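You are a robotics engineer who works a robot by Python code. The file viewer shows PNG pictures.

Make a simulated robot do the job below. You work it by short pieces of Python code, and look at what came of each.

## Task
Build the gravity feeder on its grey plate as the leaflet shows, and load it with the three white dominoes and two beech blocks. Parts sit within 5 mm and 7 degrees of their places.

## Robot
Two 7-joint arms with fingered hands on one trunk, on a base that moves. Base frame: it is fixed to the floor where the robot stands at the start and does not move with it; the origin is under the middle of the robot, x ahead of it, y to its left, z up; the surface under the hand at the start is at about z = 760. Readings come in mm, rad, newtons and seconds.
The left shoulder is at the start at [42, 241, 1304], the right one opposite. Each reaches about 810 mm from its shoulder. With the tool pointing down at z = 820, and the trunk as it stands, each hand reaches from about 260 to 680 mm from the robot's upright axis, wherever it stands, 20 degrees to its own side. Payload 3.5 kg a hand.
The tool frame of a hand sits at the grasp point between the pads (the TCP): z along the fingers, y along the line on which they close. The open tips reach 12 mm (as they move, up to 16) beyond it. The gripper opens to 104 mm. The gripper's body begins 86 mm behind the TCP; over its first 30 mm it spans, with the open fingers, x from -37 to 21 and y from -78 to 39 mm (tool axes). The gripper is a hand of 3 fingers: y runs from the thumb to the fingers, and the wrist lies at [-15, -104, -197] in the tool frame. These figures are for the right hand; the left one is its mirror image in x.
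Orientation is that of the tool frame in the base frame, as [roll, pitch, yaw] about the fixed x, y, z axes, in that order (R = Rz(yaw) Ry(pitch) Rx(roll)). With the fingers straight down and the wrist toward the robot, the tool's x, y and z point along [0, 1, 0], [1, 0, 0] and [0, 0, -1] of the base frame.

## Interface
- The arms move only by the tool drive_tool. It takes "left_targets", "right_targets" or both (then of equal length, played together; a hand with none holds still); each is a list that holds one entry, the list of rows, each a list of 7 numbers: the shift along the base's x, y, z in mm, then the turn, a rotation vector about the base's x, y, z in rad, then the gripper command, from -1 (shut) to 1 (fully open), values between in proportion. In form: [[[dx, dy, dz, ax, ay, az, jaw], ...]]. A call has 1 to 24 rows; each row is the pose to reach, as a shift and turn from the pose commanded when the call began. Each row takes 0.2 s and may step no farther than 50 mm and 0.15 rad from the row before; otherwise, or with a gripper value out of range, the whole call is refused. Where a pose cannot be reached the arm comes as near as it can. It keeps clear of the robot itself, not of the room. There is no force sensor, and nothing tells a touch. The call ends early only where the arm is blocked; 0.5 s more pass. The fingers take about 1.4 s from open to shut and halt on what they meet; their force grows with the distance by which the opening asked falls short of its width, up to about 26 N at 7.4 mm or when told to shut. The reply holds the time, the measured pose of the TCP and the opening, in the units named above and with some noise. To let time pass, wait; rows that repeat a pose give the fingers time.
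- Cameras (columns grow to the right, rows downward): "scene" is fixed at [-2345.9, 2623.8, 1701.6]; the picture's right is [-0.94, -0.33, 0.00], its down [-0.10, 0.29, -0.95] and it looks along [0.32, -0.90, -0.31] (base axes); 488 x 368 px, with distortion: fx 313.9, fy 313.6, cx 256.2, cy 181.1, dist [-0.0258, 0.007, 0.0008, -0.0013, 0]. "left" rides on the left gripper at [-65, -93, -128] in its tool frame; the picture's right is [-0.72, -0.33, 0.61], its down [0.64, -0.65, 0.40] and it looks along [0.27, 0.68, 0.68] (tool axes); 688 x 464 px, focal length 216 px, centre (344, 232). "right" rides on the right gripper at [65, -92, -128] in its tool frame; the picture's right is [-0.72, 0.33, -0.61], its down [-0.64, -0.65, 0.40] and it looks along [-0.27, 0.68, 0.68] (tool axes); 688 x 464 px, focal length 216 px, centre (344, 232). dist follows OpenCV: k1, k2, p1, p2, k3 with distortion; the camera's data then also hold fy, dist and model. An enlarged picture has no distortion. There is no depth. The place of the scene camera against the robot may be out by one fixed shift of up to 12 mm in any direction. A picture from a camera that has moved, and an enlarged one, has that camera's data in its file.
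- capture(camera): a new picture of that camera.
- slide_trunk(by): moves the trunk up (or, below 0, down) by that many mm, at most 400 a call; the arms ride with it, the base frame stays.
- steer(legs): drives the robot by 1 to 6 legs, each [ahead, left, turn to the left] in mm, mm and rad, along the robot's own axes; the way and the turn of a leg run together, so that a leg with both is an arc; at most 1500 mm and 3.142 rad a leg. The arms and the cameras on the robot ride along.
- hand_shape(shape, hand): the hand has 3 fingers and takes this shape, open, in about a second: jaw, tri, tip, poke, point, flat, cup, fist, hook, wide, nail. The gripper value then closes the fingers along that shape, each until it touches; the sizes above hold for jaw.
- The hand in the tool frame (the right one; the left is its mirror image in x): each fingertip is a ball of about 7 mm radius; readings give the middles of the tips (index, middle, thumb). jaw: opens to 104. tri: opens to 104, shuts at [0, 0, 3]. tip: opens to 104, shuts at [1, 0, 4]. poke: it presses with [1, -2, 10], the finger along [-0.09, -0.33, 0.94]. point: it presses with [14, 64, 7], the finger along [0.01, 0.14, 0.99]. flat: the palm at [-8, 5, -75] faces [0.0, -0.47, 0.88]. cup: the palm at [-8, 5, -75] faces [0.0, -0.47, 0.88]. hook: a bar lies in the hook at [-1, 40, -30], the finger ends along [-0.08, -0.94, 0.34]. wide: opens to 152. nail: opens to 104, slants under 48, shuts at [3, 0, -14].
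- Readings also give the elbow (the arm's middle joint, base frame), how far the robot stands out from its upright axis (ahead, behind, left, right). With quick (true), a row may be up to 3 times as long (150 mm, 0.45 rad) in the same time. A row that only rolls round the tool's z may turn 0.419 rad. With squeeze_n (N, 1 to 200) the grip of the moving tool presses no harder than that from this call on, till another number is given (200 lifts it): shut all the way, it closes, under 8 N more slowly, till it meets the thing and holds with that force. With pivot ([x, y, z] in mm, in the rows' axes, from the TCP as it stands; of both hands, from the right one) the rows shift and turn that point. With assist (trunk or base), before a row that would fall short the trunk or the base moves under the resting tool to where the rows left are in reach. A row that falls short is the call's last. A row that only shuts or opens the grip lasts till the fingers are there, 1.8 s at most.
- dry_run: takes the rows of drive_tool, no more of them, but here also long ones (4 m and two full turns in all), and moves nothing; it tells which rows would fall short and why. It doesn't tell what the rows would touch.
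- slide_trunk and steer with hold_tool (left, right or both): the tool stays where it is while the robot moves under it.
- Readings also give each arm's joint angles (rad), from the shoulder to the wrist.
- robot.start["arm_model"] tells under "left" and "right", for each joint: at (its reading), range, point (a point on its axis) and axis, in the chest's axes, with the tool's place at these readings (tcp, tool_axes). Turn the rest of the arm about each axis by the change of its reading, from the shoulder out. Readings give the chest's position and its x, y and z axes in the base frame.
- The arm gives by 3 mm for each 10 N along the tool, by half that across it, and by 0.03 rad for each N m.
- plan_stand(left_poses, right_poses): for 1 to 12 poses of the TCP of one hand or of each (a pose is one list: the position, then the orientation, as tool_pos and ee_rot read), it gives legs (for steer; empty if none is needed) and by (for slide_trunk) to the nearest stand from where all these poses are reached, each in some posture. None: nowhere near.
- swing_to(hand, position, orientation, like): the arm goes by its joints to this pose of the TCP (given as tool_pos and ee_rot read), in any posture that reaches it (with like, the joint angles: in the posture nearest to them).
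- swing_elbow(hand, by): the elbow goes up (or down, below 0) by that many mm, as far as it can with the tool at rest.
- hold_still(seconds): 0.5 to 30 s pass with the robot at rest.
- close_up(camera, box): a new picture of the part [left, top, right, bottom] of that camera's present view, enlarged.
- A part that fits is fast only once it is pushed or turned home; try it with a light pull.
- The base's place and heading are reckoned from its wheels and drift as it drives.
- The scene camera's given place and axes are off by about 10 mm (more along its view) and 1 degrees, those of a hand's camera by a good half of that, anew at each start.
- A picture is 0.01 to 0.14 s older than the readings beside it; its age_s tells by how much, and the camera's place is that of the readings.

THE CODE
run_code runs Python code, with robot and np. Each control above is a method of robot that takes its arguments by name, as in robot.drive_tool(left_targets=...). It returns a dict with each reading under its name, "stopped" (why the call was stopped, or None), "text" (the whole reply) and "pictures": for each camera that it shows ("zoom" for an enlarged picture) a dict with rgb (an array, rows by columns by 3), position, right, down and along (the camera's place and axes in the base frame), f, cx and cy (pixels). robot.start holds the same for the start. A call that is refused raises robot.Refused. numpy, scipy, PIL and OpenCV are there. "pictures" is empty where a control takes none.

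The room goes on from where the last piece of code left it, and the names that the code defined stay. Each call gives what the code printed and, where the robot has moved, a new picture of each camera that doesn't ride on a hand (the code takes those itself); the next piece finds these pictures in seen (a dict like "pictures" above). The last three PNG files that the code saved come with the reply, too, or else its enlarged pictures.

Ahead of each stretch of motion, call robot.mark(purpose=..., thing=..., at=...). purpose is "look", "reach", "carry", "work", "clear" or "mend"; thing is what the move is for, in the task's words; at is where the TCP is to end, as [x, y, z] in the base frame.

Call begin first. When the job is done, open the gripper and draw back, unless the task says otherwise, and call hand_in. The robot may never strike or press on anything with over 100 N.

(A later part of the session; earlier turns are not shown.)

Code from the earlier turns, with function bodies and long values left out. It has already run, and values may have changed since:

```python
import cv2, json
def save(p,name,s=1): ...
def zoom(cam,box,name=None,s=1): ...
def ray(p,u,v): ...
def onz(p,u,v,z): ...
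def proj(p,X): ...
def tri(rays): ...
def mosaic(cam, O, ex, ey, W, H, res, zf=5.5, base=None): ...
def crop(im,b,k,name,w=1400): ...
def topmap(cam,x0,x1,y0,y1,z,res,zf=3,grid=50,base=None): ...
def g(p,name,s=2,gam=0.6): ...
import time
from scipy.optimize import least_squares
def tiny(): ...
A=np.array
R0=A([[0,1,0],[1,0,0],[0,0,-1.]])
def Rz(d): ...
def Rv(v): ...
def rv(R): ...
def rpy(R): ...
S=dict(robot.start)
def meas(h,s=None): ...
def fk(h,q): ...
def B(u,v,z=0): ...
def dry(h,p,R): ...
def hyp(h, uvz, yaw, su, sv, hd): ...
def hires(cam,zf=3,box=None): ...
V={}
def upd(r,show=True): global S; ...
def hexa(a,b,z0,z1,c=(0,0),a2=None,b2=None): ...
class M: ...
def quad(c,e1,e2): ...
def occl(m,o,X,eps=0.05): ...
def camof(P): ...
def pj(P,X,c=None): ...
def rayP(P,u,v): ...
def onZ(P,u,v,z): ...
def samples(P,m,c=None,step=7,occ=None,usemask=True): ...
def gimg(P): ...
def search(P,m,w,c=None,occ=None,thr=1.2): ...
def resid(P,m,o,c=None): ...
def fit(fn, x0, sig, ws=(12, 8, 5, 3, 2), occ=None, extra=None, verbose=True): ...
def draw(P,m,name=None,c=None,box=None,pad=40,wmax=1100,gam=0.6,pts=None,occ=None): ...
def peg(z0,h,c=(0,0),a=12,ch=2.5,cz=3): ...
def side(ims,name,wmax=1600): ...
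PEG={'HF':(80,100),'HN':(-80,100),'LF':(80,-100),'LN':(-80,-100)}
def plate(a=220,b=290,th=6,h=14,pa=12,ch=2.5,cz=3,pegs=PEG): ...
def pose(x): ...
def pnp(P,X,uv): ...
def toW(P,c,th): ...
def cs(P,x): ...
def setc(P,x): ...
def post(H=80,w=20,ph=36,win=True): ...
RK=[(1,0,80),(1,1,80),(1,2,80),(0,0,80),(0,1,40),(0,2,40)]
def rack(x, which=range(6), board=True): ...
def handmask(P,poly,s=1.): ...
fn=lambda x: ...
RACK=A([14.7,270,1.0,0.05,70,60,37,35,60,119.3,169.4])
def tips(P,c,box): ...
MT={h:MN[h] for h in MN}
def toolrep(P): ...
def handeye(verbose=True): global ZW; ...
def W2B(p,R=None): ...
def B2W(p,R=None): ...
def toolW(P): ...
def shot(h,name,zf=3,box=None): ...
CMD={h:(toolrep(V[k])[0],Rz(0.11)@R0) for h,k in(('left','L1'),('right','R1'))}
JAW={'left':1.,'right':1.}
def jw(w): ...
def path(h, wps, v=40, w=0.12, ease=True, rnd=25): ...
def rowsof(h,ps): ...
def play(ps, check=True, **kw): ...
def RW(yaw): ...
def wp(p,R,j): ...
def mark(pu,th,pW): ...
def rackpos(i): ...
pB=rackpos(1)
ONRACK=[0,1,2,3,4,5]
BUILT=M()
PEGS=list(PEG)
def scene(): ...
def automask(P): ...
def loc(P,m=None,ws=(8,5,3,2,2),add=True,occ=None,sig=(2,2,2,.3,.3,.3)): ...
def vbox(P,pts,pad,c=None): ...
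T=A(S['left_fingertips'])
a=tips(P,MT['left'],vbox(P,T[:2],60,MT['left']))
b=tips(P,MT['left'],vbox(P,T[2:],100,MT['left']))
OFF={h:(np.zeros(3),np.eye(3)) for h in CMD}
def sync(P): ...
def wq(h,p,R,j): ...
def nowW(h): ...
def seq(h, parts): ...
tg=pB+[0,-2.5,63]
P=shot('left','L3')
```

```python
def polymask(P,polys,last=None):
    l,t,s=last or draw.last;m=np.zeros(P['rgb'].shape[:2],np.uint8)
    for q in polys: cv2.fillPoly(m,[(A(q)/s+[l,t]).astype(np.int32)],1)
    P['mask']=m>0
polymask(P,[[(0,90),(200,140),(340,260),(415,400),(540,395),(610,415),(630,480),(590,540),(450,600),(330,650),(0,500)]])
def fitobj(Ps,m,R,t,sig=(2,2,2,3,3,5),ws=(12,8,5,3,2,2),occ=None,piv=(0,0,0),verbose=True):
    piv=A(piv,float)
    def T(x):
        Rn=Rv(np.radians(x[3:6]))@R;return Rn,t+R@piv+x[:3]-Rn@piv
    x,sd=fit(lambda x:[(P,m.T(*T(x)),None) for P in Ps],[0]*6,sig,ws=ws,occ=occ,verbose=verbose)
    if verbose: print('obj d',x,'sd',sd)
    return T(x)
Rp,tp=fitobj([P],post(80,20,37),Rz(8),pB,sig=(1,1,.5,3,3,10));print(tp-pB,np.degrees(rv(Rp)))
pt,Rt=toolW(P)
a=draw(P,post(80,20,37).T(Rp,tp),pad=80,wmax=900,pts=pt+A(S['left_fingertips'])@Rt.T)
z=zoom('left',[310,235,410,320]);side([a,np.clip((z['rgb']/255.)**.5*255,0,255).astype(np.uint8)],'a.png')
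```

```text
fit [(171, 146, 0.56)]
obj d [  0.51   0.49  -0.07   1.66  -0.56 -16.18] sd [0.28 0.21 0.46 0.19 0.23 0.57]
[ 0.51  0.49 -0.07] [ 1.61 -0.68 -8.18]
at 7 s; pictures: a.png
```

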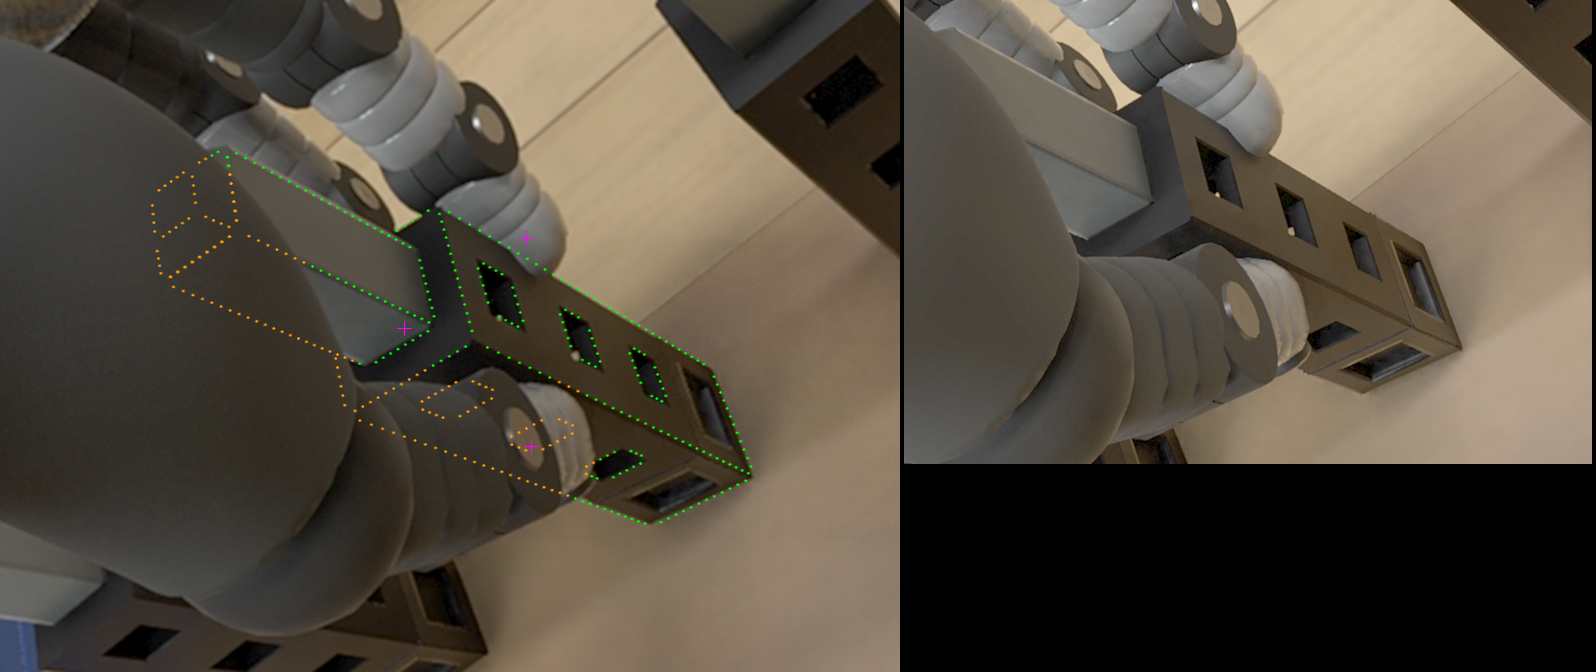

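```python
MASK3=P['mask'].copy()
mark('carry','long post',[80,100,63])
p,R=nowW('left')
play({'left':seq('left',[([(p+[0,0,24],R,-1)],8),([(p+[0,0,130],R,-1)],35)])})
ONRACK=[0,2,3,4,5]
P=shot('left','L4');print(S['left_fingertips'])
# pose in the camera frame carried over from the last picture
def inhand(P,R,t): pt,Rt=toolW(P);return Rt.T@R,Rt.T@(t-pt)
def inworld(P,G): pt,Rt=toolW(P);return Rt@G[0],Rt@G[1]+pt
G=inhand(V['L3'],Rp,tp)
LP=post(80,20,37);SP=post(40,20,37)
loc(P,occ=LP.T(*inworld(P,G)))
P['mask']=MASK3
Rp,tp=fitobj([P],LP,*inworld(P,G),piv=(0,0,60));G=inhand(P,Rp,tp);print('in hand',G[1],np.degrees(rv(R0@G[0])))
draw(P,LP.T(Rp,tp),'a.png',pad=100,wmax=900);
```

```text
left W [ 87.05 326.31 193.45] err [ 0.59 -2.31  0.1 ] [ 0.07  0.   -0.07] w 12.8
[[-4.7, 15.1, 3.3], [11.7, 7.7, 1.1], [-3.3, -14.1, 2.5]]
fit [(1266, 1120, 0.46)]
loc d [ 0.59 -0.73  0.57  0.06  0.14  0.11] sd [0.19 0.16 0.12 0.03 0.04 0.02] 
 tool W [ 87.03 326.17 193.83] [ 0.12 -0.14 -0.16]
fit [(159, 50, 1.06)]
obj d [ 0.31 -0.39  0.28 -1.59 -0.67 -8.03] sd [0.91 0.57 1.4  0.33 0.46 1.17]
in hand [ 0.05  1.16 62.19] [ -0.    -1.24 -16.31]
at 9 s; pictures: scene, a.png
```

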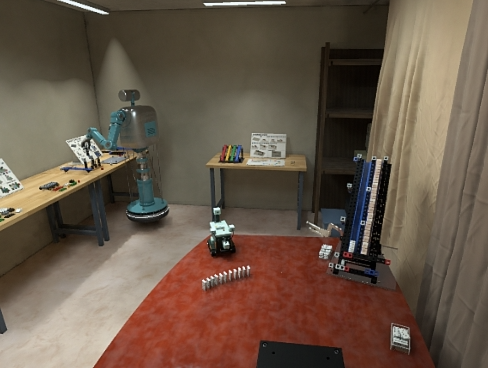

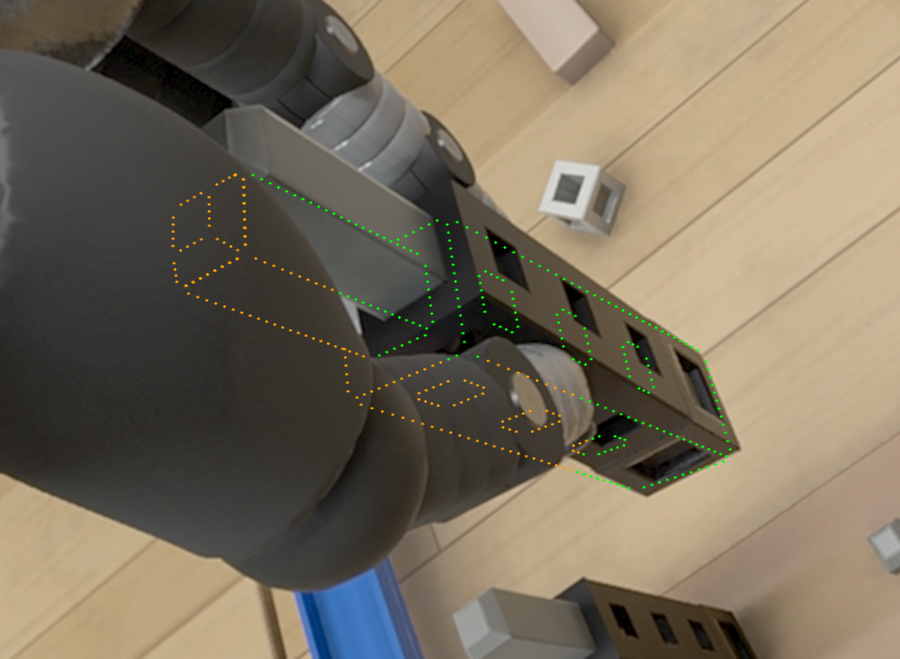

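```python
def pnpobj(P,X,uv,R,t,last=None,sig=(10,10,10,20,20,20)):
    l,tt,s=last or draw.last;uv=A(uv,float)/s+[l,tt]-.5;X=A(X,float);c=X.mean(0)
    def T(x): Rn=Rv(np.radians(x[3:]))@R;return Rn,t+R@c+x[:3]-Rn@c
    r=least_squares(lambda x:np.r_[(pj(P,X@T(x)[0].T+T(x)[1])-uv).ravel(),x/A(sig)],np.zeros(6));print('pnp res',r.fun[:-6]);return T(r.x)
Rp,tp=pnpobj(P,[(10,-10,80),(-10,-10,80),(-10,-10,0),(10,-10,0),(-10,10,0)],[(453,181),(478,293),(738,448),(706,352),(647,495)],Rp,tp)
polymask(P,[[(0,50),(150,90),(290,200),(370,355),(500,335),(570,345),(600,410),(560,475),(400,540),(290,590),(0,450)]])
Rp,tp=fitobj([P],LP,Rp,tp,piv=(0,0,60),ws=(5,3,2,2));G=inhand(P,Rp,tp)
def showG(G,zc=60): print('in hand: base',G[1],'grip pt',G[1]+G[0]@[0,0,zc],'rot',np.degrees(rv(R0@G[0])))
showG(G)
pt,Rt=toolW(P);draw(P,LP.T(Rp,tp),'a.png',pad=80,wmax=900,pts=pt+A(S['left_fingertips'])@Rt.T);
```

```text
pnp res [-0.24 -0.38  0.07  0.23  1.07  0.66 -1.07  0.9   0.13 -1.4 ]
fit [(211, 174, 0.36)]
obj d [-1.04 -0.37  0.81  0.51 -0.33  2.96] sd [0.66 0.38 0.99 0.19 0.33 0.47]
in hand: base [ 0.54  1.72 66.  ] grip pt [-1.27  5.14  6.12] rot [ 1.55  3.36 -6.38]
at 9 s; pictures: a.png
```

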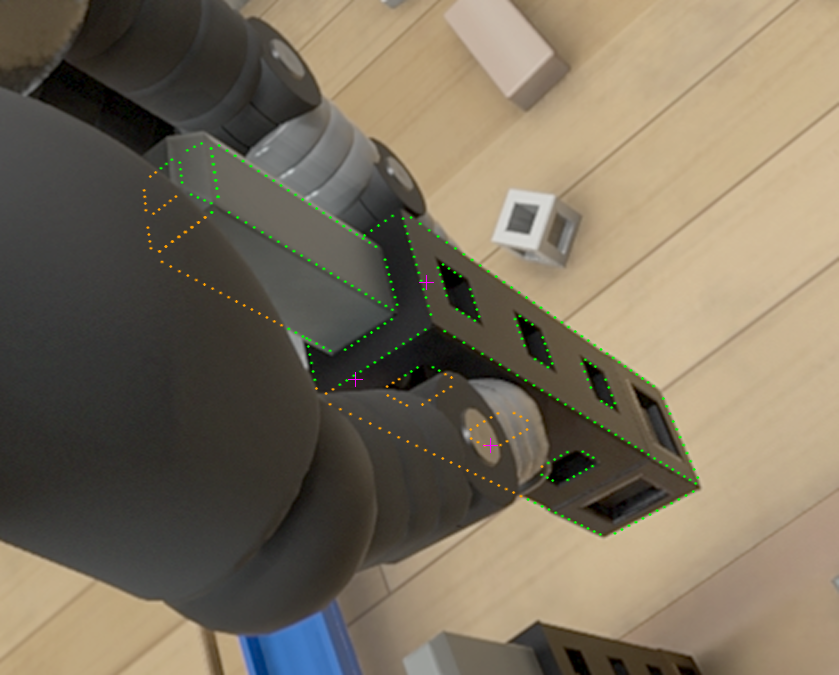

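```python
PD=A([20,19.4,37,11,2.5,3,7.5,12.,0,0])
def post(H=80,w=None,ph=None,d=None):
    d=PD if d is None else d
    hs=[hexa(d[0],d[0],0,20),hexa(d[1],d[1],20,H+d[8])]+peg(H+d[8],d[2]-d[8],(0,0),d[3],d[4],d[5]); l=[]
    for n in ([1,0,0],[0,1,0],[-1,0,0],[0,-1,0]):
        n=A(n,float);e=np.cross([0,0,1],n)
        for z in np.arange(30,H,20): l+=quad(n*(d[1]/2+.02)+[0,0,z+d[9]],e*d[6],[0,0,d[6]])
        l+=quad(n*(d[0]/2+.02)+[0,0,10],e*d[7],[0,0,d[7]])
    return M(hs,l)
def rk(x,which):
    m=M([hexa(x[6],x[7],-0.3,0,(x[4],x[5]))])
    for i in which:
        a,b,H=RK[i]; m=m+post(H,d=x[8:18]).T(np.eye(3),A([a*70,b*60,0]))
    return m.T(Rz(x[3]),A(x[:3]))+plate(x[18],x[19],0.3,x[20],x[11])
automask(V['L3']);m4=V['L4']['mask'].copy();automask(V['L4']);V['L4']['mask']|=m4
ks=['L0','L1','L2','L3','L4'];wh=[range(6)]*3+[[0,2,3,4,5]]*2
for k,o in(('L3',LP.T(np.eye(3),pB)),('L4',LP.T(Rp,tp))):
    m=V[k]['mask'].astype(np.uint8);cv2.fillConvexPoly(m,cv2.convexHull(pj(V[k],o.h.reshape(-1,3)).astype(np.int32)),1);V[k]['mask']=cv2.dilate(m,np.ones((9,9)))>0
x0=np.r_[RACK[:4],RACK[7:],PD,219.6,289,17,np.zeros(30)]
x,sd=fit(lambda x:[(V[k],rk(x,wh[i]),cs(V[k],x[21+6*i:27+6*i])) for i,k in enumerate(ks)],x0,[1,1,1,.3,1,1,1,1]+[1]*10+[1,1,1]+[2,2,2,.3,.3,.3]*5,ws=(4,3,2,1.5,1.5))
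print(x[:8],x[18:21]);print(x[8:18],sd[8:18]);print(x[21:].reshape(-1,6))
i=3;draw(V['L3'],rk(x,[0,3,4]),'a.png',c=cs(V['L3'],x[21+6*i:27+6*i]),box=vbox(V['L3'],post(80).T(np.eye(3),rackpos(0)).h.reshape(-1,3),30),wmax=1200);
```

```text
fit [(1295, 1168, 0.34), (1160, 1010, 0.38), (1736, 1468, 0.32), (1980, 1644, 0.41), (1438, 1274, 0.34)]
[ 14.66 270.28   0.74   0.05  35.06  59.64 119.13 169.23] [219.83 289.5   18.04]
[19.82 19.82 37.04 11.01  2.59  3.51  7.6  10.5  -0.41 -0.65] [0.07 0.04 0.16 0.02 0.03 0.11 0.14 0.2  0.14 0.17]
[[-0.41  0.62 -0.39 -0.07 -0.09 -0.05]
 [ 0.09  1.34 -0.28 -0.16 -0.01 -0.04]
 [-0.28  0.49 -0.48 -0.09 -0.08  0.03]
 [-0.21  0.42 -0.56 -0.1  -0.09  0.01]
 [-0.43  0.69 -0.51 -0.11 -0.09  0.01]]
at 9 s; pictures: a.png
```

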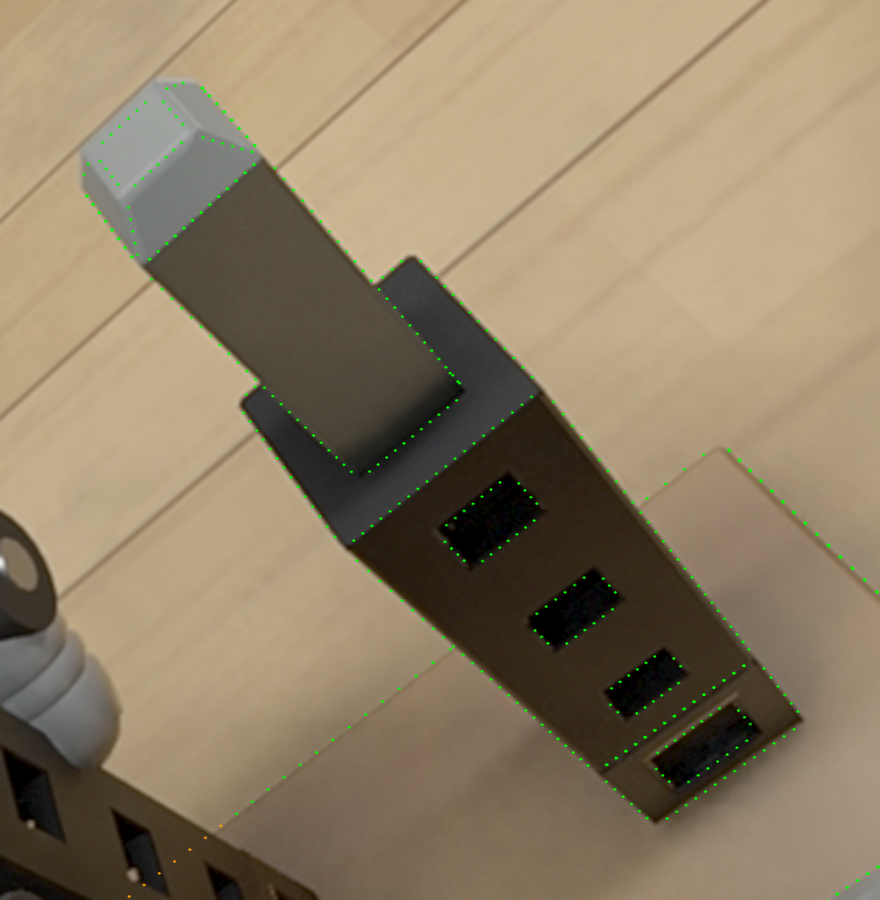

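```python
for i,k in enumerate(ks): setc(V[k],x[21+6*i:27+6*i])
PD=A([19.85,19.85,37.6,11,2.4,3.9,7.7,10.8,0,-0.1]);RACK=A([14.66,270.28,0.3,0.05,70,60,37,35.06,59.64,119.13,169.23])
def peg(z0,h,c=(0,0),a=11,ch=2.4,cz=3.9):
    return [hexa(a,a,z0,z0+h-cz,c),hexa(a,a,z0+h-cz,z0+h,c,a-2*ch,a-2*ch)]
def scene(): return plate(219.8,289.5,0.3,18,11,2.4,3.9,pegs=PEGS)+rack(RACK,ONRACK)+BUILT
LP=post(80);SP=post(40)
def fitheld(P,m,G,zc,prior=None,sig=(3,3,3,3,3,5),ws=(8,5,3,2,2),occ=None):
    # prior: dict axis->(value,sd) for the model point (0,0,zc) in the tool frame
    pt,Rt=toolW(P);piv=A([0,0,zc],float) if np.isscalar(zc) else A(zc,float)
    def T(x): Rn=Rv(np.radians(x[3:6]))@G[0];return Rn,G[1]+G[0]@piv+x[:3]-Rn@piv
    ex=(lambda x:A([((T(x)[1]+T(x)[0]@piv)[a]-v)/s for a,(v,s) in prior.items()])) if prior else None
    x,sd=fit(lambda x:[(P,m.T(*T(x)).T(Rt,pt),None)],[0]*6,sig,ws=ws,extra=ex,occ=occ)
    g=T(x);print('held: grip pt',g[1]+g[0]@piv,'base',g[1],'rot',np.degrees(rv(R0@g[0])),'sd',sd);return g
P=V['L4'];P['mask']=m4
G0=(G[0],G[1]-A([.38,.54,.75])*8)
for pr in(None,{1:(0.5,0.3)}):
    G=fitheld(P,LP,G0,60,pr)
draw(P,LP.T(*inworld(P,G)),'a.png',pad=60,wmax=900);handeye()
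```

```text
fit [(268, 195, 0.56)]
held: grip pt [-3.17  1.88  1.46] base [-0.9  -0.89 61.36] rot [ 2.03  2.76 -5.82] sd [0.33 0.56 0.82 0.33 0.19 0.46]
fit [(271, 206, 0.52)]
held: grip pt [-3.88  0.56 -0.4 ] base [-1.44 -2.   59.49] rot [ 2.21  2.55 -5.35] sd [0.16 0.26 0.4  0.25 0.14 0.44]
L [ 2.82  3.66 -0.55  0.31 -0.1  -0.24] [0.91 1.1  1.22 0.1  0.1  0.17]
R [-2.32  9.69  1.75  0.09 -0.27 -0.07] [1.07 1.14 1.27 0.24 0.25 0.25]
z,tilt [768.08   0.06  -0.  ] stand [ 390.33 -140.46   12.7 ]
at 9 s; pictures: a.png
```

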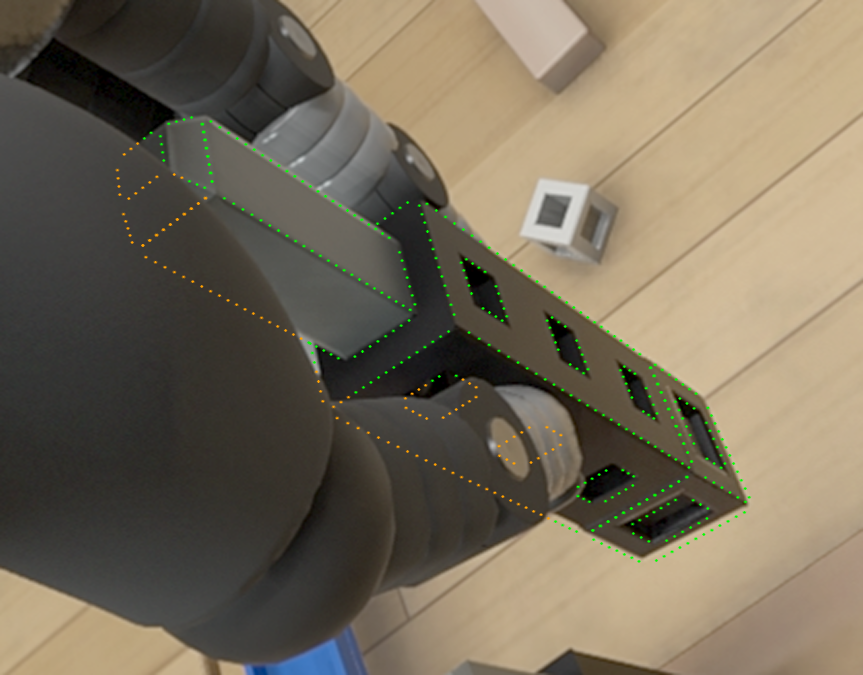

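```python
G=fitheld(P,LP,G,60,{1:(1,1.5),2:(2.5,.7)},ws=(4,3,2,2));sync(P)
def toolfor(G,p,R=np.eye(3)):
    Rt=R@G[0].T;return A(p,float)-Rt@G[1],Rt
ph,Rh=toolfor(G,[80,100,28])
mark('carry','long post',ph)
pl_=seq('left',[([(ph+[2,110,100],Rh,-1),(ph+[0,20,50],Rh,-1),(ph,Rh,-1)],35)])
pr_=seq('right',[([([30,-300,210],RW(65),jw(60))],35)])
play({'left':pl_,'right':pr_})
P=shot('left','L5');Q=shot('right','R5');print(S['left_fingertips'])
held=LP.T(*inworld(P,G))
draw(P,scene()+held,'a.png',box=[600,300,2064,1392],wmax=1000);draw(Q,scene()+held,'b.png',box=[0,0,2064,1392],wmax=1400);
```

```text
fit [(270, 223, 0.5)]
held: grip pt [-2.96  2.19  1.96] base [-0.74 -0.37 61.86] rot [ 1.99  2.56 -6.12] sd [0.21 0.36 0.51 0.24 0.14 0.45]
OFF [-0.19  1.98 -0.11] [ 0.12 -0.08  0.  ]
left W [ 76.95 105.52  88.72] err [-0.87  0.6  -0.92] [-0.21 -0.   -0.03] w 9.1
right W [  29.88 -299.34  210.42] err [-0.26  0.62  0.42] [ 0.18 -0.16 -0.11] w 59.9
[[-7.9, 13.6, 5.0], [10.7, 4.3, 1.8], [-4.0, -13.7, 2.9]]
at 12 s; pictures: scene, a.png, b.png
```

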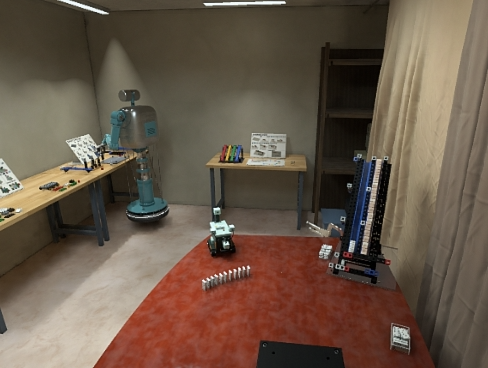

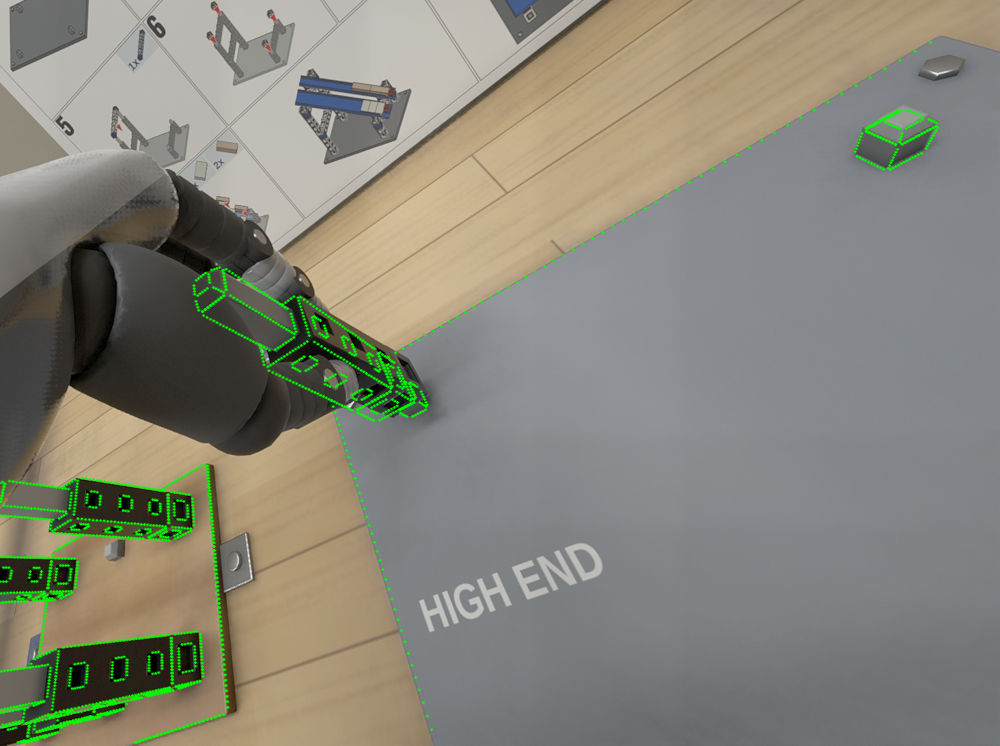

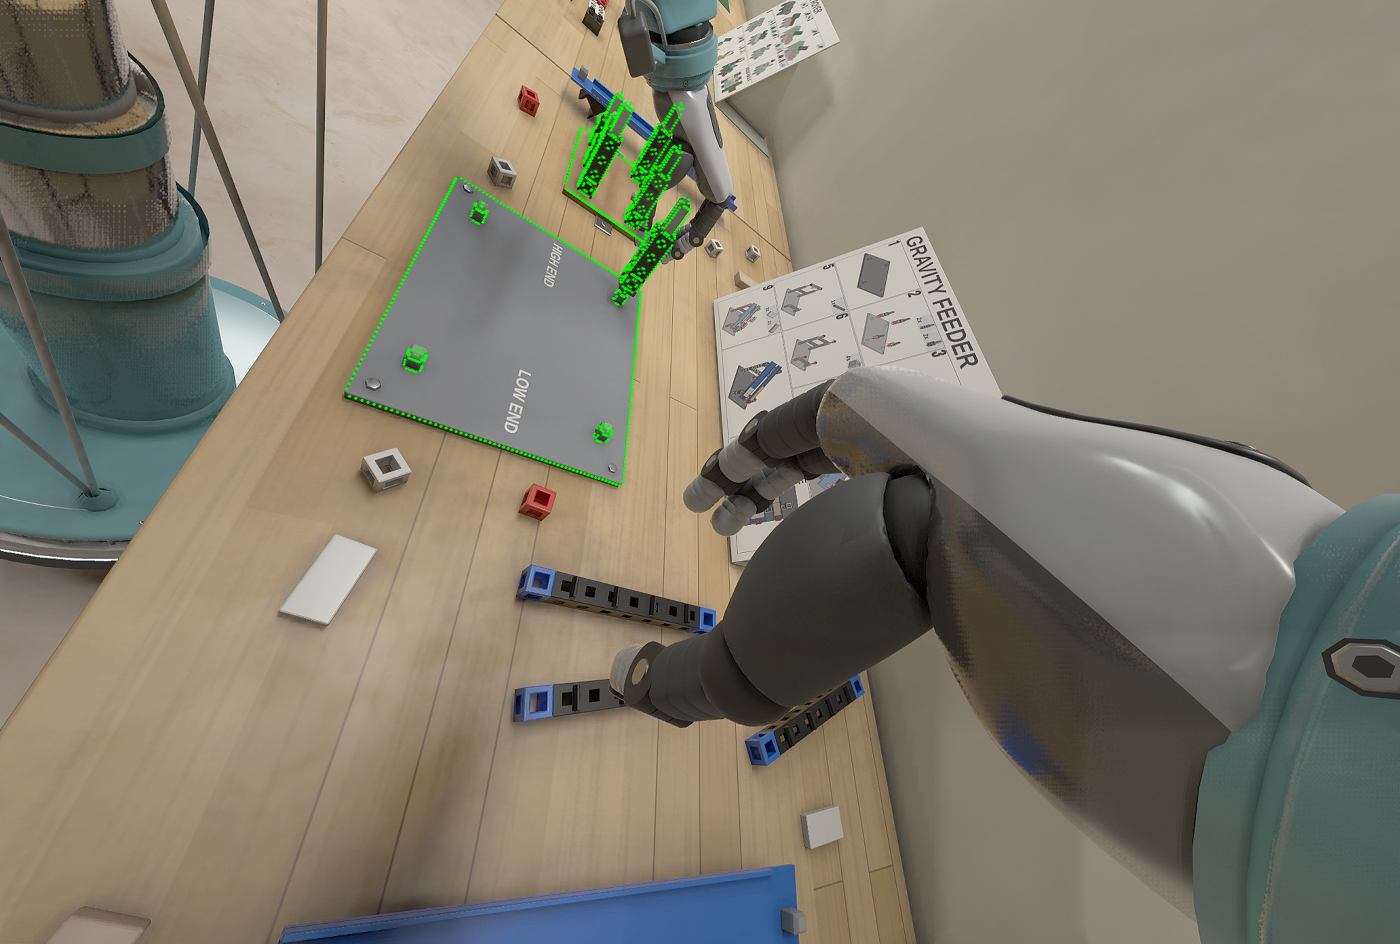

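```python
def hide(P,m,d=15):
    k=P['mask'].astype(np.uint8) if 'mask' in P else np.zeros(P['rgb'].shape[:2],np.uint8)
    k2=np.zeros_like(k);cv2.fillConvexPoly(k2,cv2.convexHull(pj(P,m.h.reshape(-1,3)).astype(np.int32)),1);P['mask']=(cv2.dilate(k2,np.ones((d,d)))|k)>0
def detail(P,pts,pad=12,zf=6):
    s=P['f']/215.7;q=(pj(P,pts)+.5-[P['cx'],P['cy']])/s+[344,232]
    D=hires(P['cam'],zf,[q[:,0].min()-pad,q[:,1].min()-pad,q[:,0].max()+pad,q[:,1].max()+pad]);camof(D);D['R'],D['t']=P['R'],P['t'];return D
automask(P);hide(P,held,60);loc(P)
automask(Q);loc(Q,plate(219.8,289.5,0.3,18,11,2.4,3.9)+rack(RACK,[3,4,5]),occ=held);print(handeye()['R5'])
D1=detail(P,held.h.reshape(-1,3));D2=detail(Q,np.vstack([held.h.reshape(-1,3),[80,100,0]]))
a=draw(D1,held,box=[0,0,9999,9999],wmax=900);l1=draw.last;b=draw(D2,held+scene(),box=[0,0,9999,9999],wmax=900);l2=draw.last;print(a.shape,b.shape)
side([a,b],'a.png',2000)
```

```text
fit [(1337, 1109, 0.49)]
loc d [-0.47  0.62 -0.97 -0.06 -0.05 -0.12] sd [0.13 0.22 0.1  0.03 0.04 0.02] 
 tool W [ 76.32 105.64  87.58] [-2.07 -2.66  6.1 ]
fit [(681, 600, 0.26)]
loc d [ 0.46 -3.45  0.47  0.17  0.04  0.07] sd [0.8  0.26 0.65 0.06 0.11 0.03] 
 tool W [  29.62 -301.74  211.33] [ 0.2  -0.34 65.02]
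L [ 3.74  3.54 -0.31  0.28 -0.16 -0.14] [0.79 1.03 1.13 0.09 0.08 0.12]
R [-2.23  8.59  1.27 -0.02 -0.23 -0.06] [0.91 1.01 1.18 0.15 0.16 0.17]
z,tilt [768.2    0.01  -0.03] stand [ 389.98 -139.85   12.63]
[ 0.48 -1.54  0.07  0.06  0.03  0.02]
(675, 882, 3) (675, 547, 3)
at 12 s; pictures: a.png
```

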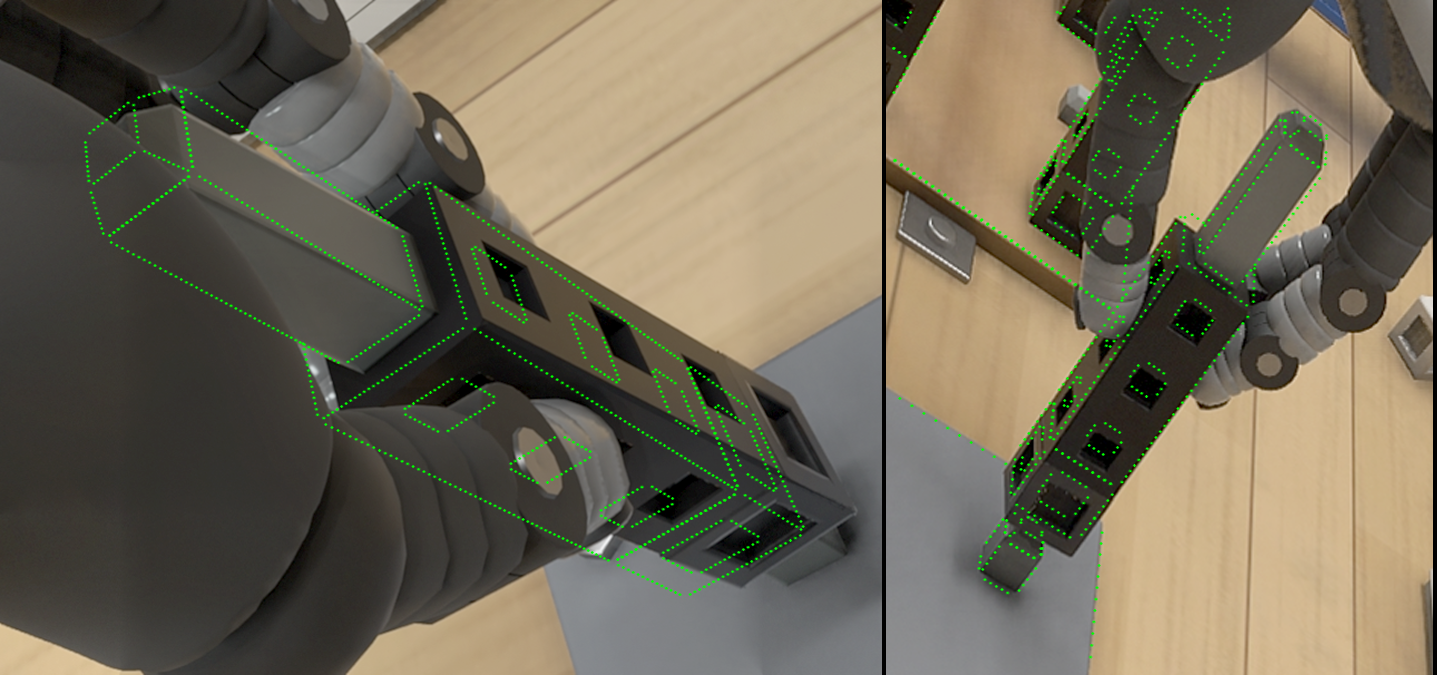

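```python
def pnp2(obs,R,t,sig=(10,10,10,20,20,20)):
    ob=[(P,A(X,float),A(uv,float)/l[2]+[l[0],l[1]]-.5) for P,X,uv,l in obs];c=ob[0][1].mean(0)
    def T(x): Rn=Rv(np.radians(x[3:]))@R;return Rn,t+R@c+x[:3]-Rn@c
    r=least_squares(lambda x:np.concatenate([(pj(P,X@T(x)[0].T+T(x)[1])-uv).ravel() for P,X,uv in ob]+[x/A(sig)]),np.zeros(6));print('pnp res',r.fun[:-6]);return T(r.x)
Rp,tp=pnp2([(D1,[(10,-10,80),(-10,-10,80),(-10,-10,0),(10,-10,0),(-10,10,0)],[(428,187),(480,325),(856,512),(776,385),(742,586)],l1),
 (D2,[(-10,-10,0),(10,-10,0),(-10,-10,80),(10,-10,80)],A([(1010,519),(1071,555),(1186,266),(1247,306)])-[886,0],l2)],*inworld(P,G))
polymask(D1,[[(0,30),(130,120),(260,260),(335,405),(490,380),(590,400),(635,480),(600,550),(400,640),(0,675)]],l1)
Rp,tp=fitobj([D1,D2],LP,Rp,tp,piv=(0,0,40),ws=(6,4,3,2));print('post',tp,np.degrees(rv(Rp)));G=inhand(P,Rp,tp);showG(G)
print('tips in post frame',(A(S['left_fingertips'])-G[1])@G[0])
side([draw(D1,LP.T(Rp,tp),box=[0,0,9999,9999],wmax=800),draw(D2,LP.T(Rp,tp),box=[0,0,9999,9999],wmax=800)],'a.png')
```

```text
pnp res [-3.86 -0.58  2.69 -0.27 -2.9  -4.78  6.41  4.64 -2.68  1.36 -1.58  0.96  3.2   0.81 -4.74 -2.29  2.2   1.79]
fit [(558, 399, 0.67), (273, 224, 0.6)]
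obj d [-0.18 -0.64 -0.19 -0.21  0.87 -0.95] sd [0.07 0.05 0.12 0.05 0.07 0.18]
post [77.68 95.32 25.61] [-4.53  0.49  4.44]
in hand: base [-7.43 -2.44 62.53] grip pt [-4.99  1.02  2.68] rot [-2.37  3.28 -1.65]
tips in post frame [[ 12.77  -2.46  58.29]
 [  2.76  15.73  61.7 ]
 [-14.71   0.6   58.97]]
at 12 s; pictures: a.png
```

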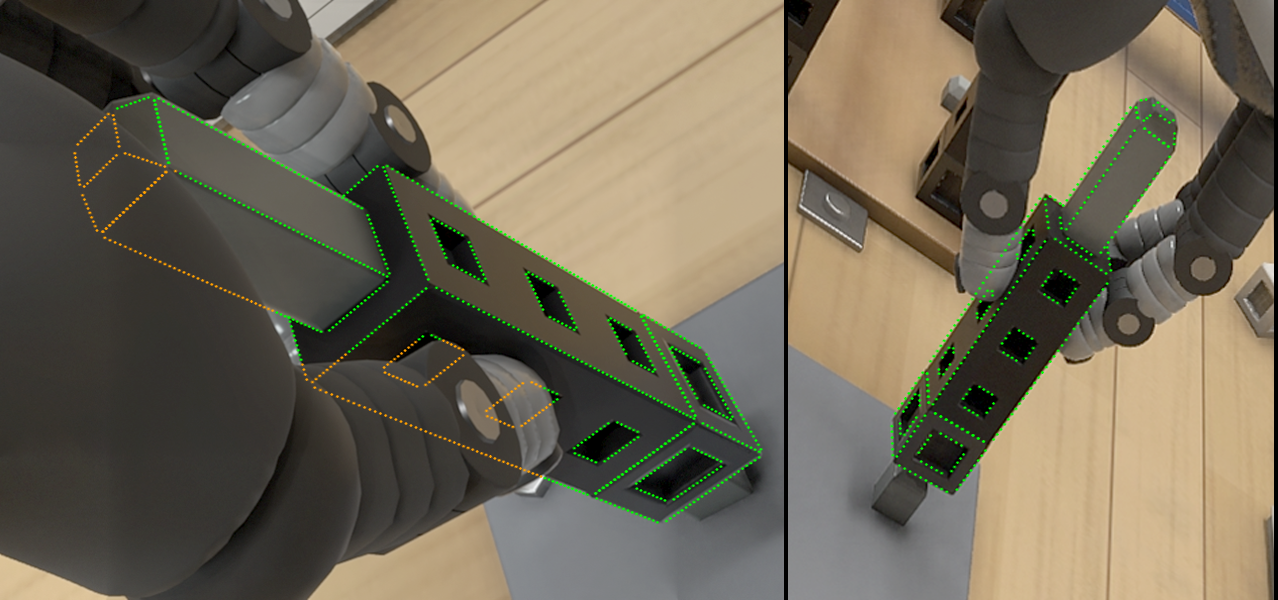

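```python
sync(P)
ph,Rh=toolfor(G,[80,100,20.5])
play({'left':seq('left',[([(ph,Rh,-1)],10)])})
cnt=[5]
def thumbmask(D):
    automask(D)
def stereo(h,m,G,Q,zc=40,ws=(14,10,6,4,3,2),ref=None,polys=None,name='a.png',sig=(2,2,2,2,2,3),show=True,wmax=700):
    cnt[0]+=1;P=shot(h,h[0].upper()+str(cnt[0]));held=m.T(*inworld(P,G))
    automask(P);hide(P,held,40);loc(P,ref);held=m.T(*inworld(P,G));pts=held.h.reshape(-1,3)
    D1=detail(P,pts);D1['S']=P['S'];handmask2(D1);Ds=[D1]
    if Q is not None:
        D2=detail(Q,np.vstack([pts,pts-[0,0,20]]),pad=6);Ds.append(D2)
    R,t=fitobj(Ds,m,*inworld(P,G),piv=(0,0,zc),ws=ws,sig=sig,occ=BUILT);G=inhand(P,R,t)
    print('PART at',t,'rot',np.degrees(rv(R)));print('tips in part frame',((A(S[h+'_fingertips'])-G[1])@G[0]).round(1).tolist())
    if show: side([draw(D,m.T(R,t),box=[0,0,9999,9999],wmax=wmax,occ=BUILT) for D in Ds],name)
    else: tiny()
    sync(P);return P,G,Ds
def handmask2(P):
    # thumb and palm only, for a shut hand
    h=P['cam'];T=A(P['S'][h+'_fingertips']);m=np.zeros(P['rgb'].shape[:2],np.uint8);c=MT[h];s=P['f']/215.7
    def cv(q):
        q=A(q,float)*688/1500
        if h=='right': q[:,0]=688-q[:,0]
        return (q-[344,232])*s+[P['cx'],P['cy']]
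    cv2.fillPoly(m,[cv([(0,450),(540,365),(625,400),(620,460),(560,480),(640,505),(700,560),(725,620),(720,680),(680,705),(510,640),(390,820),(190,1012),(0,1012)]).astype(np.int32)],1)
    X=T[2];q=pj(P,X,c);rr=8.5*P['f']/np.linalg.norm(X-c[1]);cv2.line(m,tuple(int(a) for a in q),tuple(int(a) for a in cv([(700,650)])[0]),1,int(2*rr))
    P['mask']=m>0
P,G,Ds=stereo('left',LP,G,Q)
```

```text
OFF [ 1.57 -0.5   1.66] [ 0.13 -0.01 -0.01]
left W [ 78.95 104.82  83.3 ] err [-1.3   0.54 -1.67] [ 0.09  0.19 -0.22] w 8.8
fit [(1168, 972, 0.5)]
loc d [-0.46  0.34 -0.15  0.06  0.   -0.06] sd [0.16 0.21 0.1  0.03 0.04 0.02] 
 tool W [ 78.5  105.58  83.35] [ 2.48 -3.14  1.45]
fit [(616, 180, 0.88), (269, 199, 0.41)]
obj d [-0.89  0.08  1.37  1.13  0.89 -1.62] sd [0.07 0.07 0.12 0.08 0.08 0.27]
PART at [ 78.15 101.73  21.91] rot [ 1.24  1.03 -1.8 ]
tips in part frame [[13.5, 1.8, 57.8], [0.6, 16.4, 62.3], [-14.4, 1.6, 56.9]]
OFF [ 1.91 -1.18  1.62] [ 0.05 -0.17  0.18]
at 13 s; pictures: scene, a.png
```

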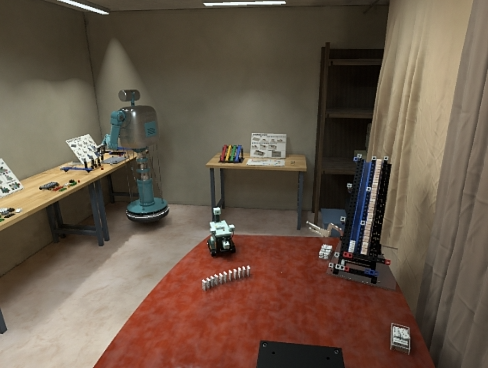

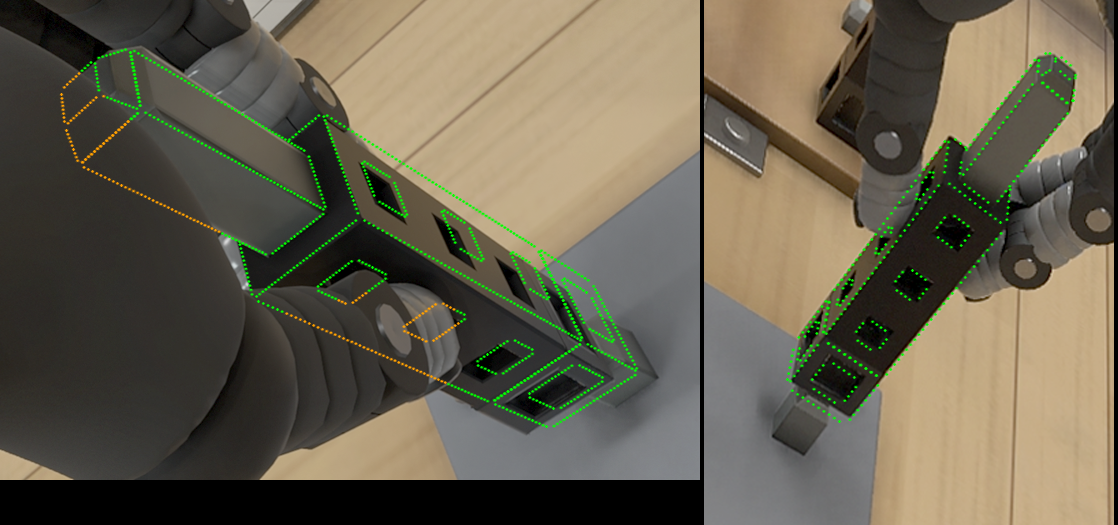

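```python
def quality(Ps,m,occ=None):
    o=[(search(P,m,3,None,occ),P) for P in Ps];o=[(a,P) for a,P in o if a is not None and a['N']>0]
    return float(np.mean([(a['w']*np.exp(-resid(P,m,a)**2/2)).sum()/a['N'] for a,P in o]))
def multifit(Ps,m,R,t,piv,starts,ws=(12,8,5,3,2),sig=(2,2,2,3,3,4),occ=None,good=9):
    best=None;piv=A(piv,float);qs=[]
    for s in starts:
        s=A(s,float);Rn=Rv(np.radians(s[3:]))@R;tn=t+R@piv+s[:3]-Rn@piv
        try: r=fitobj(Ps,m,Rn,tn,sig=sig,ws=ws,piv=piv,occ=occ,verbose=False)
        except Exception as e: continue
        q=quality(Ps,m.T(*r),occ);qs.append(round(q,2))
        if best is None or q>best[0]: best=(q,r)
        if q>good: break
    print('quality',qs);return fitobj(Ps,m,*best[1],sig=sig,ws=(3,2),piv=piv,occ=occ)
t0=time.time()
Rp,tp=multifit(Ds,LP,*inworld(P,G),(0,0,60),[[0,0,0,a,0,0] for a in(0,3,6,-3)])
print(time.time()-t0,'PART',tp,np.degrees(rv(Rp)));G=inhand(P,Rp,tp);showG(G)
print('tips in post frame',(A(S['left_fingertips'])-G[1])@G[0])
side([draw(D,LP.T(Rp,tp),box=[0,0,9999,9999],wmax=700) for D in Ds],'a.png')
```

```text
quality [0.46, 0.66, 0.42, 0.35]
fit [(615, 447, 0.58), (268, 233, 0.5)]
obj d [ 0.01 -0.    0.03  0.02 -0.04 -0.11] sd [0.08 0.05 0.1  0.04 0.07 0.18]
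1.160219430923462 PART [ 79.43 106.5   21.73] [ 4.37  0.15 -0.64]
in hand: base [-1.73 -2.45 61.56] grip pt [-3.75  0.88  1.69] rot [ 1.87  3.22 -2.21]
tips in post frame [[ 13.17  -0.12  57.93]
 [  0.63  14.96  61.85]
 [-14.78   0.21  57.43]]
at 13 s; pictures: a.png
```

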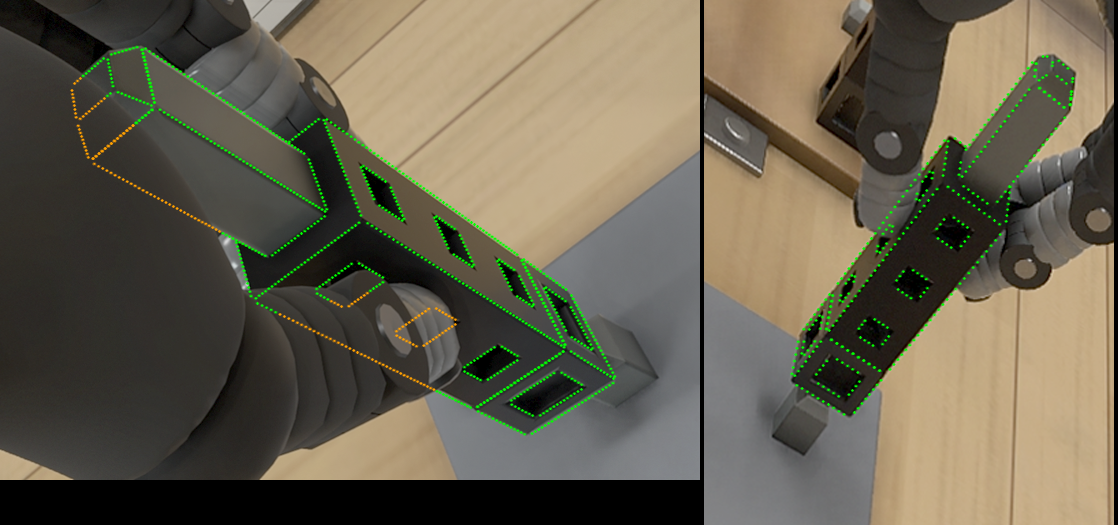

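```python
def stereo(h,m,G,Q,zc=60,ref=None,name='a.png',sig=(2,2,2,3,3,4),show=True,wmax=600,starts=None,zf=6):
    cnt[0]+=1;P=shot(h,h[0].upper()+str(cnt[0]));held=m.T(*inworld(P,G))
    automask(P);hide(P,held,60);loc(P,ref);held=m.T(*inworld(P,G));pts=held.h.reshape(-1,3)
    D1=detail(P,pts,zf=zf);handmask2(D1);Ds=[D1]
    if Q is not None: Ds.append(detail(Q,np.vstack([pts,pts-[0,0,20]]),pad=6,zf=zf))
    if starts is None: starts=[[0]*6]+[[0,0,0,a,b,c] for a,b,c in((3,0,0),(-3,0,0),(0,3,0),(0,-3,0),(6,0,0),(-6,0,0),(0,0,6),(0,0,-6))]
    R,t=multifit(Ds,m,*inworld(P,G),(0,0,zc) if np.isscalar(zc) else zc,starts,sig=sig,occ=BUILT,good=.64);G=inhand(P,R,t)
    print('PART at',t,'rot',np.degrees(rv(R)),'in hand rot',np.degrees(rv(R0@G[0])));print('tips in part frame',((A(S[h+'_fingertips'])-G[1])@G[0]).round(1).tolist())
    if show: side([draw(D,m.T(R,t),box=[0,0,9999,9999],wmax=wmax,occ=BUILT) for D in Ds],name)
    else: tiny()
    sync(P);return P,G,Ds
upd(robot.hold_still(seconds=1.0));print(S['left_gripper_width'],S['left_fingertips'])
P,G,Ds=stereo('left',LP,G,Q)
```

```text
8.8 [[-4.3, 13.9, 4.5], [11.5, 3.1, -0.6], [-2.6, -13.5, 2.0]]
fit [(1166, 979, 0.5)]
loc d [-0.48  0.32 -0.12  0.07 -0.01 -0.09] sd [0.16 0.21 0.1  0.03 0.04 0.02] 
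 tool W [ 78.26 105.26  83.06] [ 2.42 -3.14  1.43]
quality [0.67]
fit [(609, 417, 0.64), (266, 233, 0.45)]
obj d [ 0.01 -0.01  0.02  0.01 -0.02 -0.12] sd [0.07 0.05 0.1  0.04 0.07 0.19]
PART at [ 79.14 106.83  21.48] rot [ 4.68  0.51 -2.81] in hand rot [ 2.18  3.53 -4.37]
tips in part frame [[13.0, 0.0, 58.0], [0.7, 15.1, 61.8], [-14.6, -0.3, 58.8]]
OFF [ 2.07 -0.81  1.92] [ 0.11 -0.15  0.2 ]
at 14 s; pictures: scene, a.png
```

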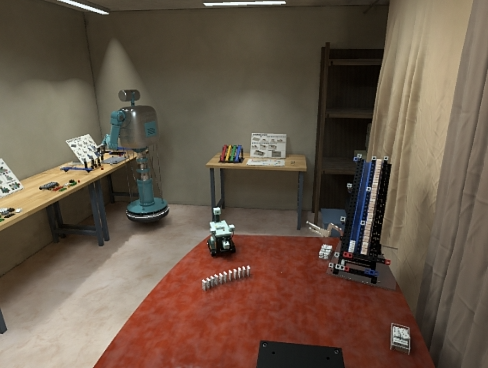

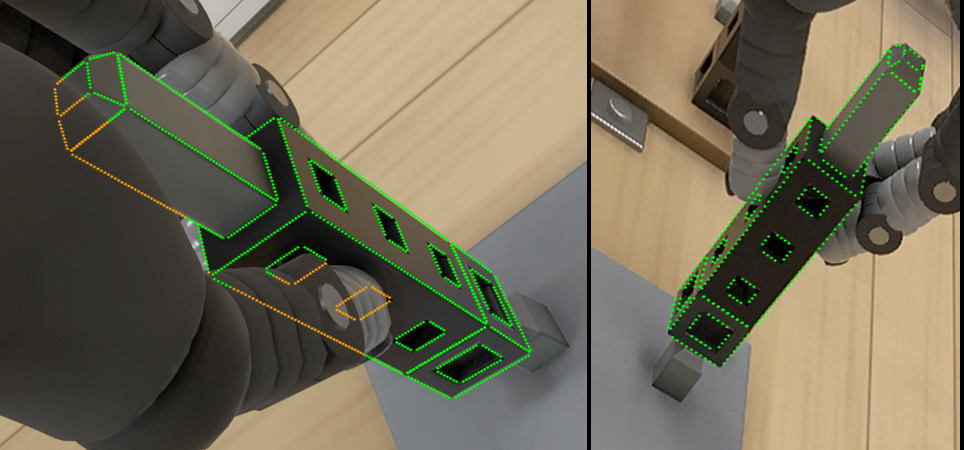

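```python
ph,Rh=toolfor(G,[80,100,19.5])
play({'left':seq('left',[([(ph,Rh,-1)],4)])})
P,G,Ds=stereo('left',LP,G,Q)
```

```text
left W [ 78.4  102.79  80.5 ] err [-2.06  0.2  -2.41] [-0.15  0.18  0.29] w 8.9
fit [(1173, 989, 0.48)]
loc d [0.05 0.58 0.96 0.1  0.02 0.02] sd [0.14 0.23 0.1  0.03 0.04 0.02] 
 tool W [ 78.77 103.22  82.1 ] [-2.27 -3.49  4.85]
quality [0.66]
fit [(608, 423, 0.53), (269, 244, 0.42)]
obj d [-0.   -0.02  0.01 -0.01 -0.   -0.12] sd [0.07 0.05 0.11 0.04 0.06 0.19]
PART at [80.29 99.54 20.64] rot [-0.33 -0.43 -1.32] in hand rot [ 1.88  3.1  -6.17]
tips in part frame [[13.4, 0.4, 57.9], [2.5, 14.9, 60.4], [-15.0, 0.7, 57.8]]
OFF [ 1.79 -0.7   0.81] [ 0.21 -0.18 -0.27]
at 15 s; pictures: scene, a.png
```

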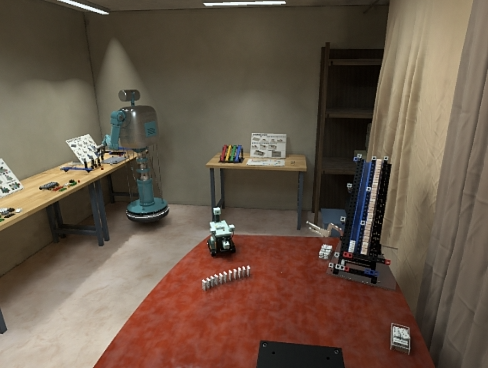

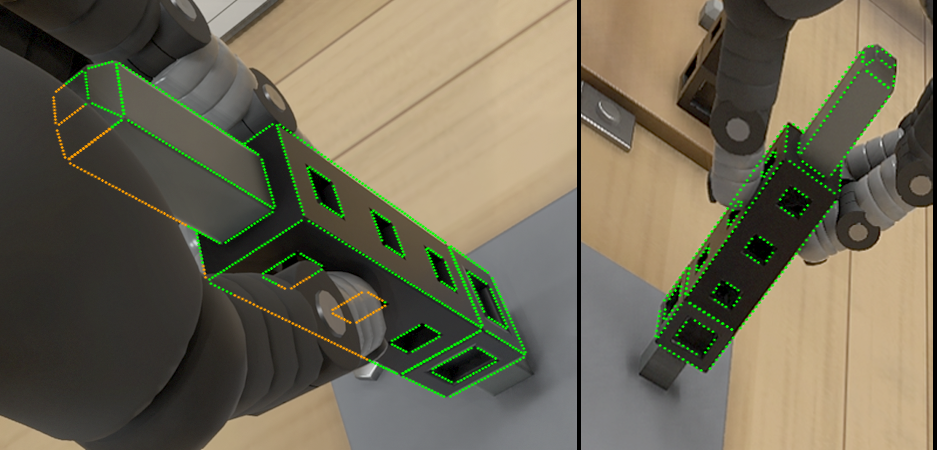

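```python
ph,Rh=toolfor(G,[80,100,0])
mark('work','long post',ph)
play({'left':seq('left',[([(ph+[0,0,17],Rh,-1),(ph+[0,0,-4],Rh,-1)],4)])})
PEGS=['HN','LF','LN']
P,G2,Ds=stereo('left',LP,G,Q,starts=[[0,0,z,0,0,0] for z in(0,2,4,7)])
```

```text
left W [ 79.89 100.31  62.1 ] err [-0.13 -2.    3.8 ] [-0.15 -0.43  0.29] w 9.0
fit [(1158, 963, 0.5)]
loc d [-0.32  0.86  0.65  0.07  0.02 -0.04] sd [0.13 0.24 0.09 0.04 0.04 0.02] 
 tool W [ 80.16 101.84  62.9 ] [-1.89 -3.62  6.11]
quality [0.46, 0.37, 0.31, 0.31]
fit [(619, 210, 0.95), (259, 195, 0.74)]
obj d [ 0.05  0.05 -0.11 -0.03  0.13 -0.1 ] sd [0.09 0.07 0.13 0.07 0.09 0.24]
PART at [79.47 98.8   1.87] rot [-0.15  1.88 -2.38] in hand rot [ 1.77  5.54 -8.46]
tips in part frame [[12.5, -1.5, 58.2], [1.7, 14.6, 60.2], [-15.0, 0.8, 56.9]]
OFF [ 0.21  0.44 -4.61] [ 0.09  0.32 -0.22]
at 17 s; pictures: scene, a.png
```

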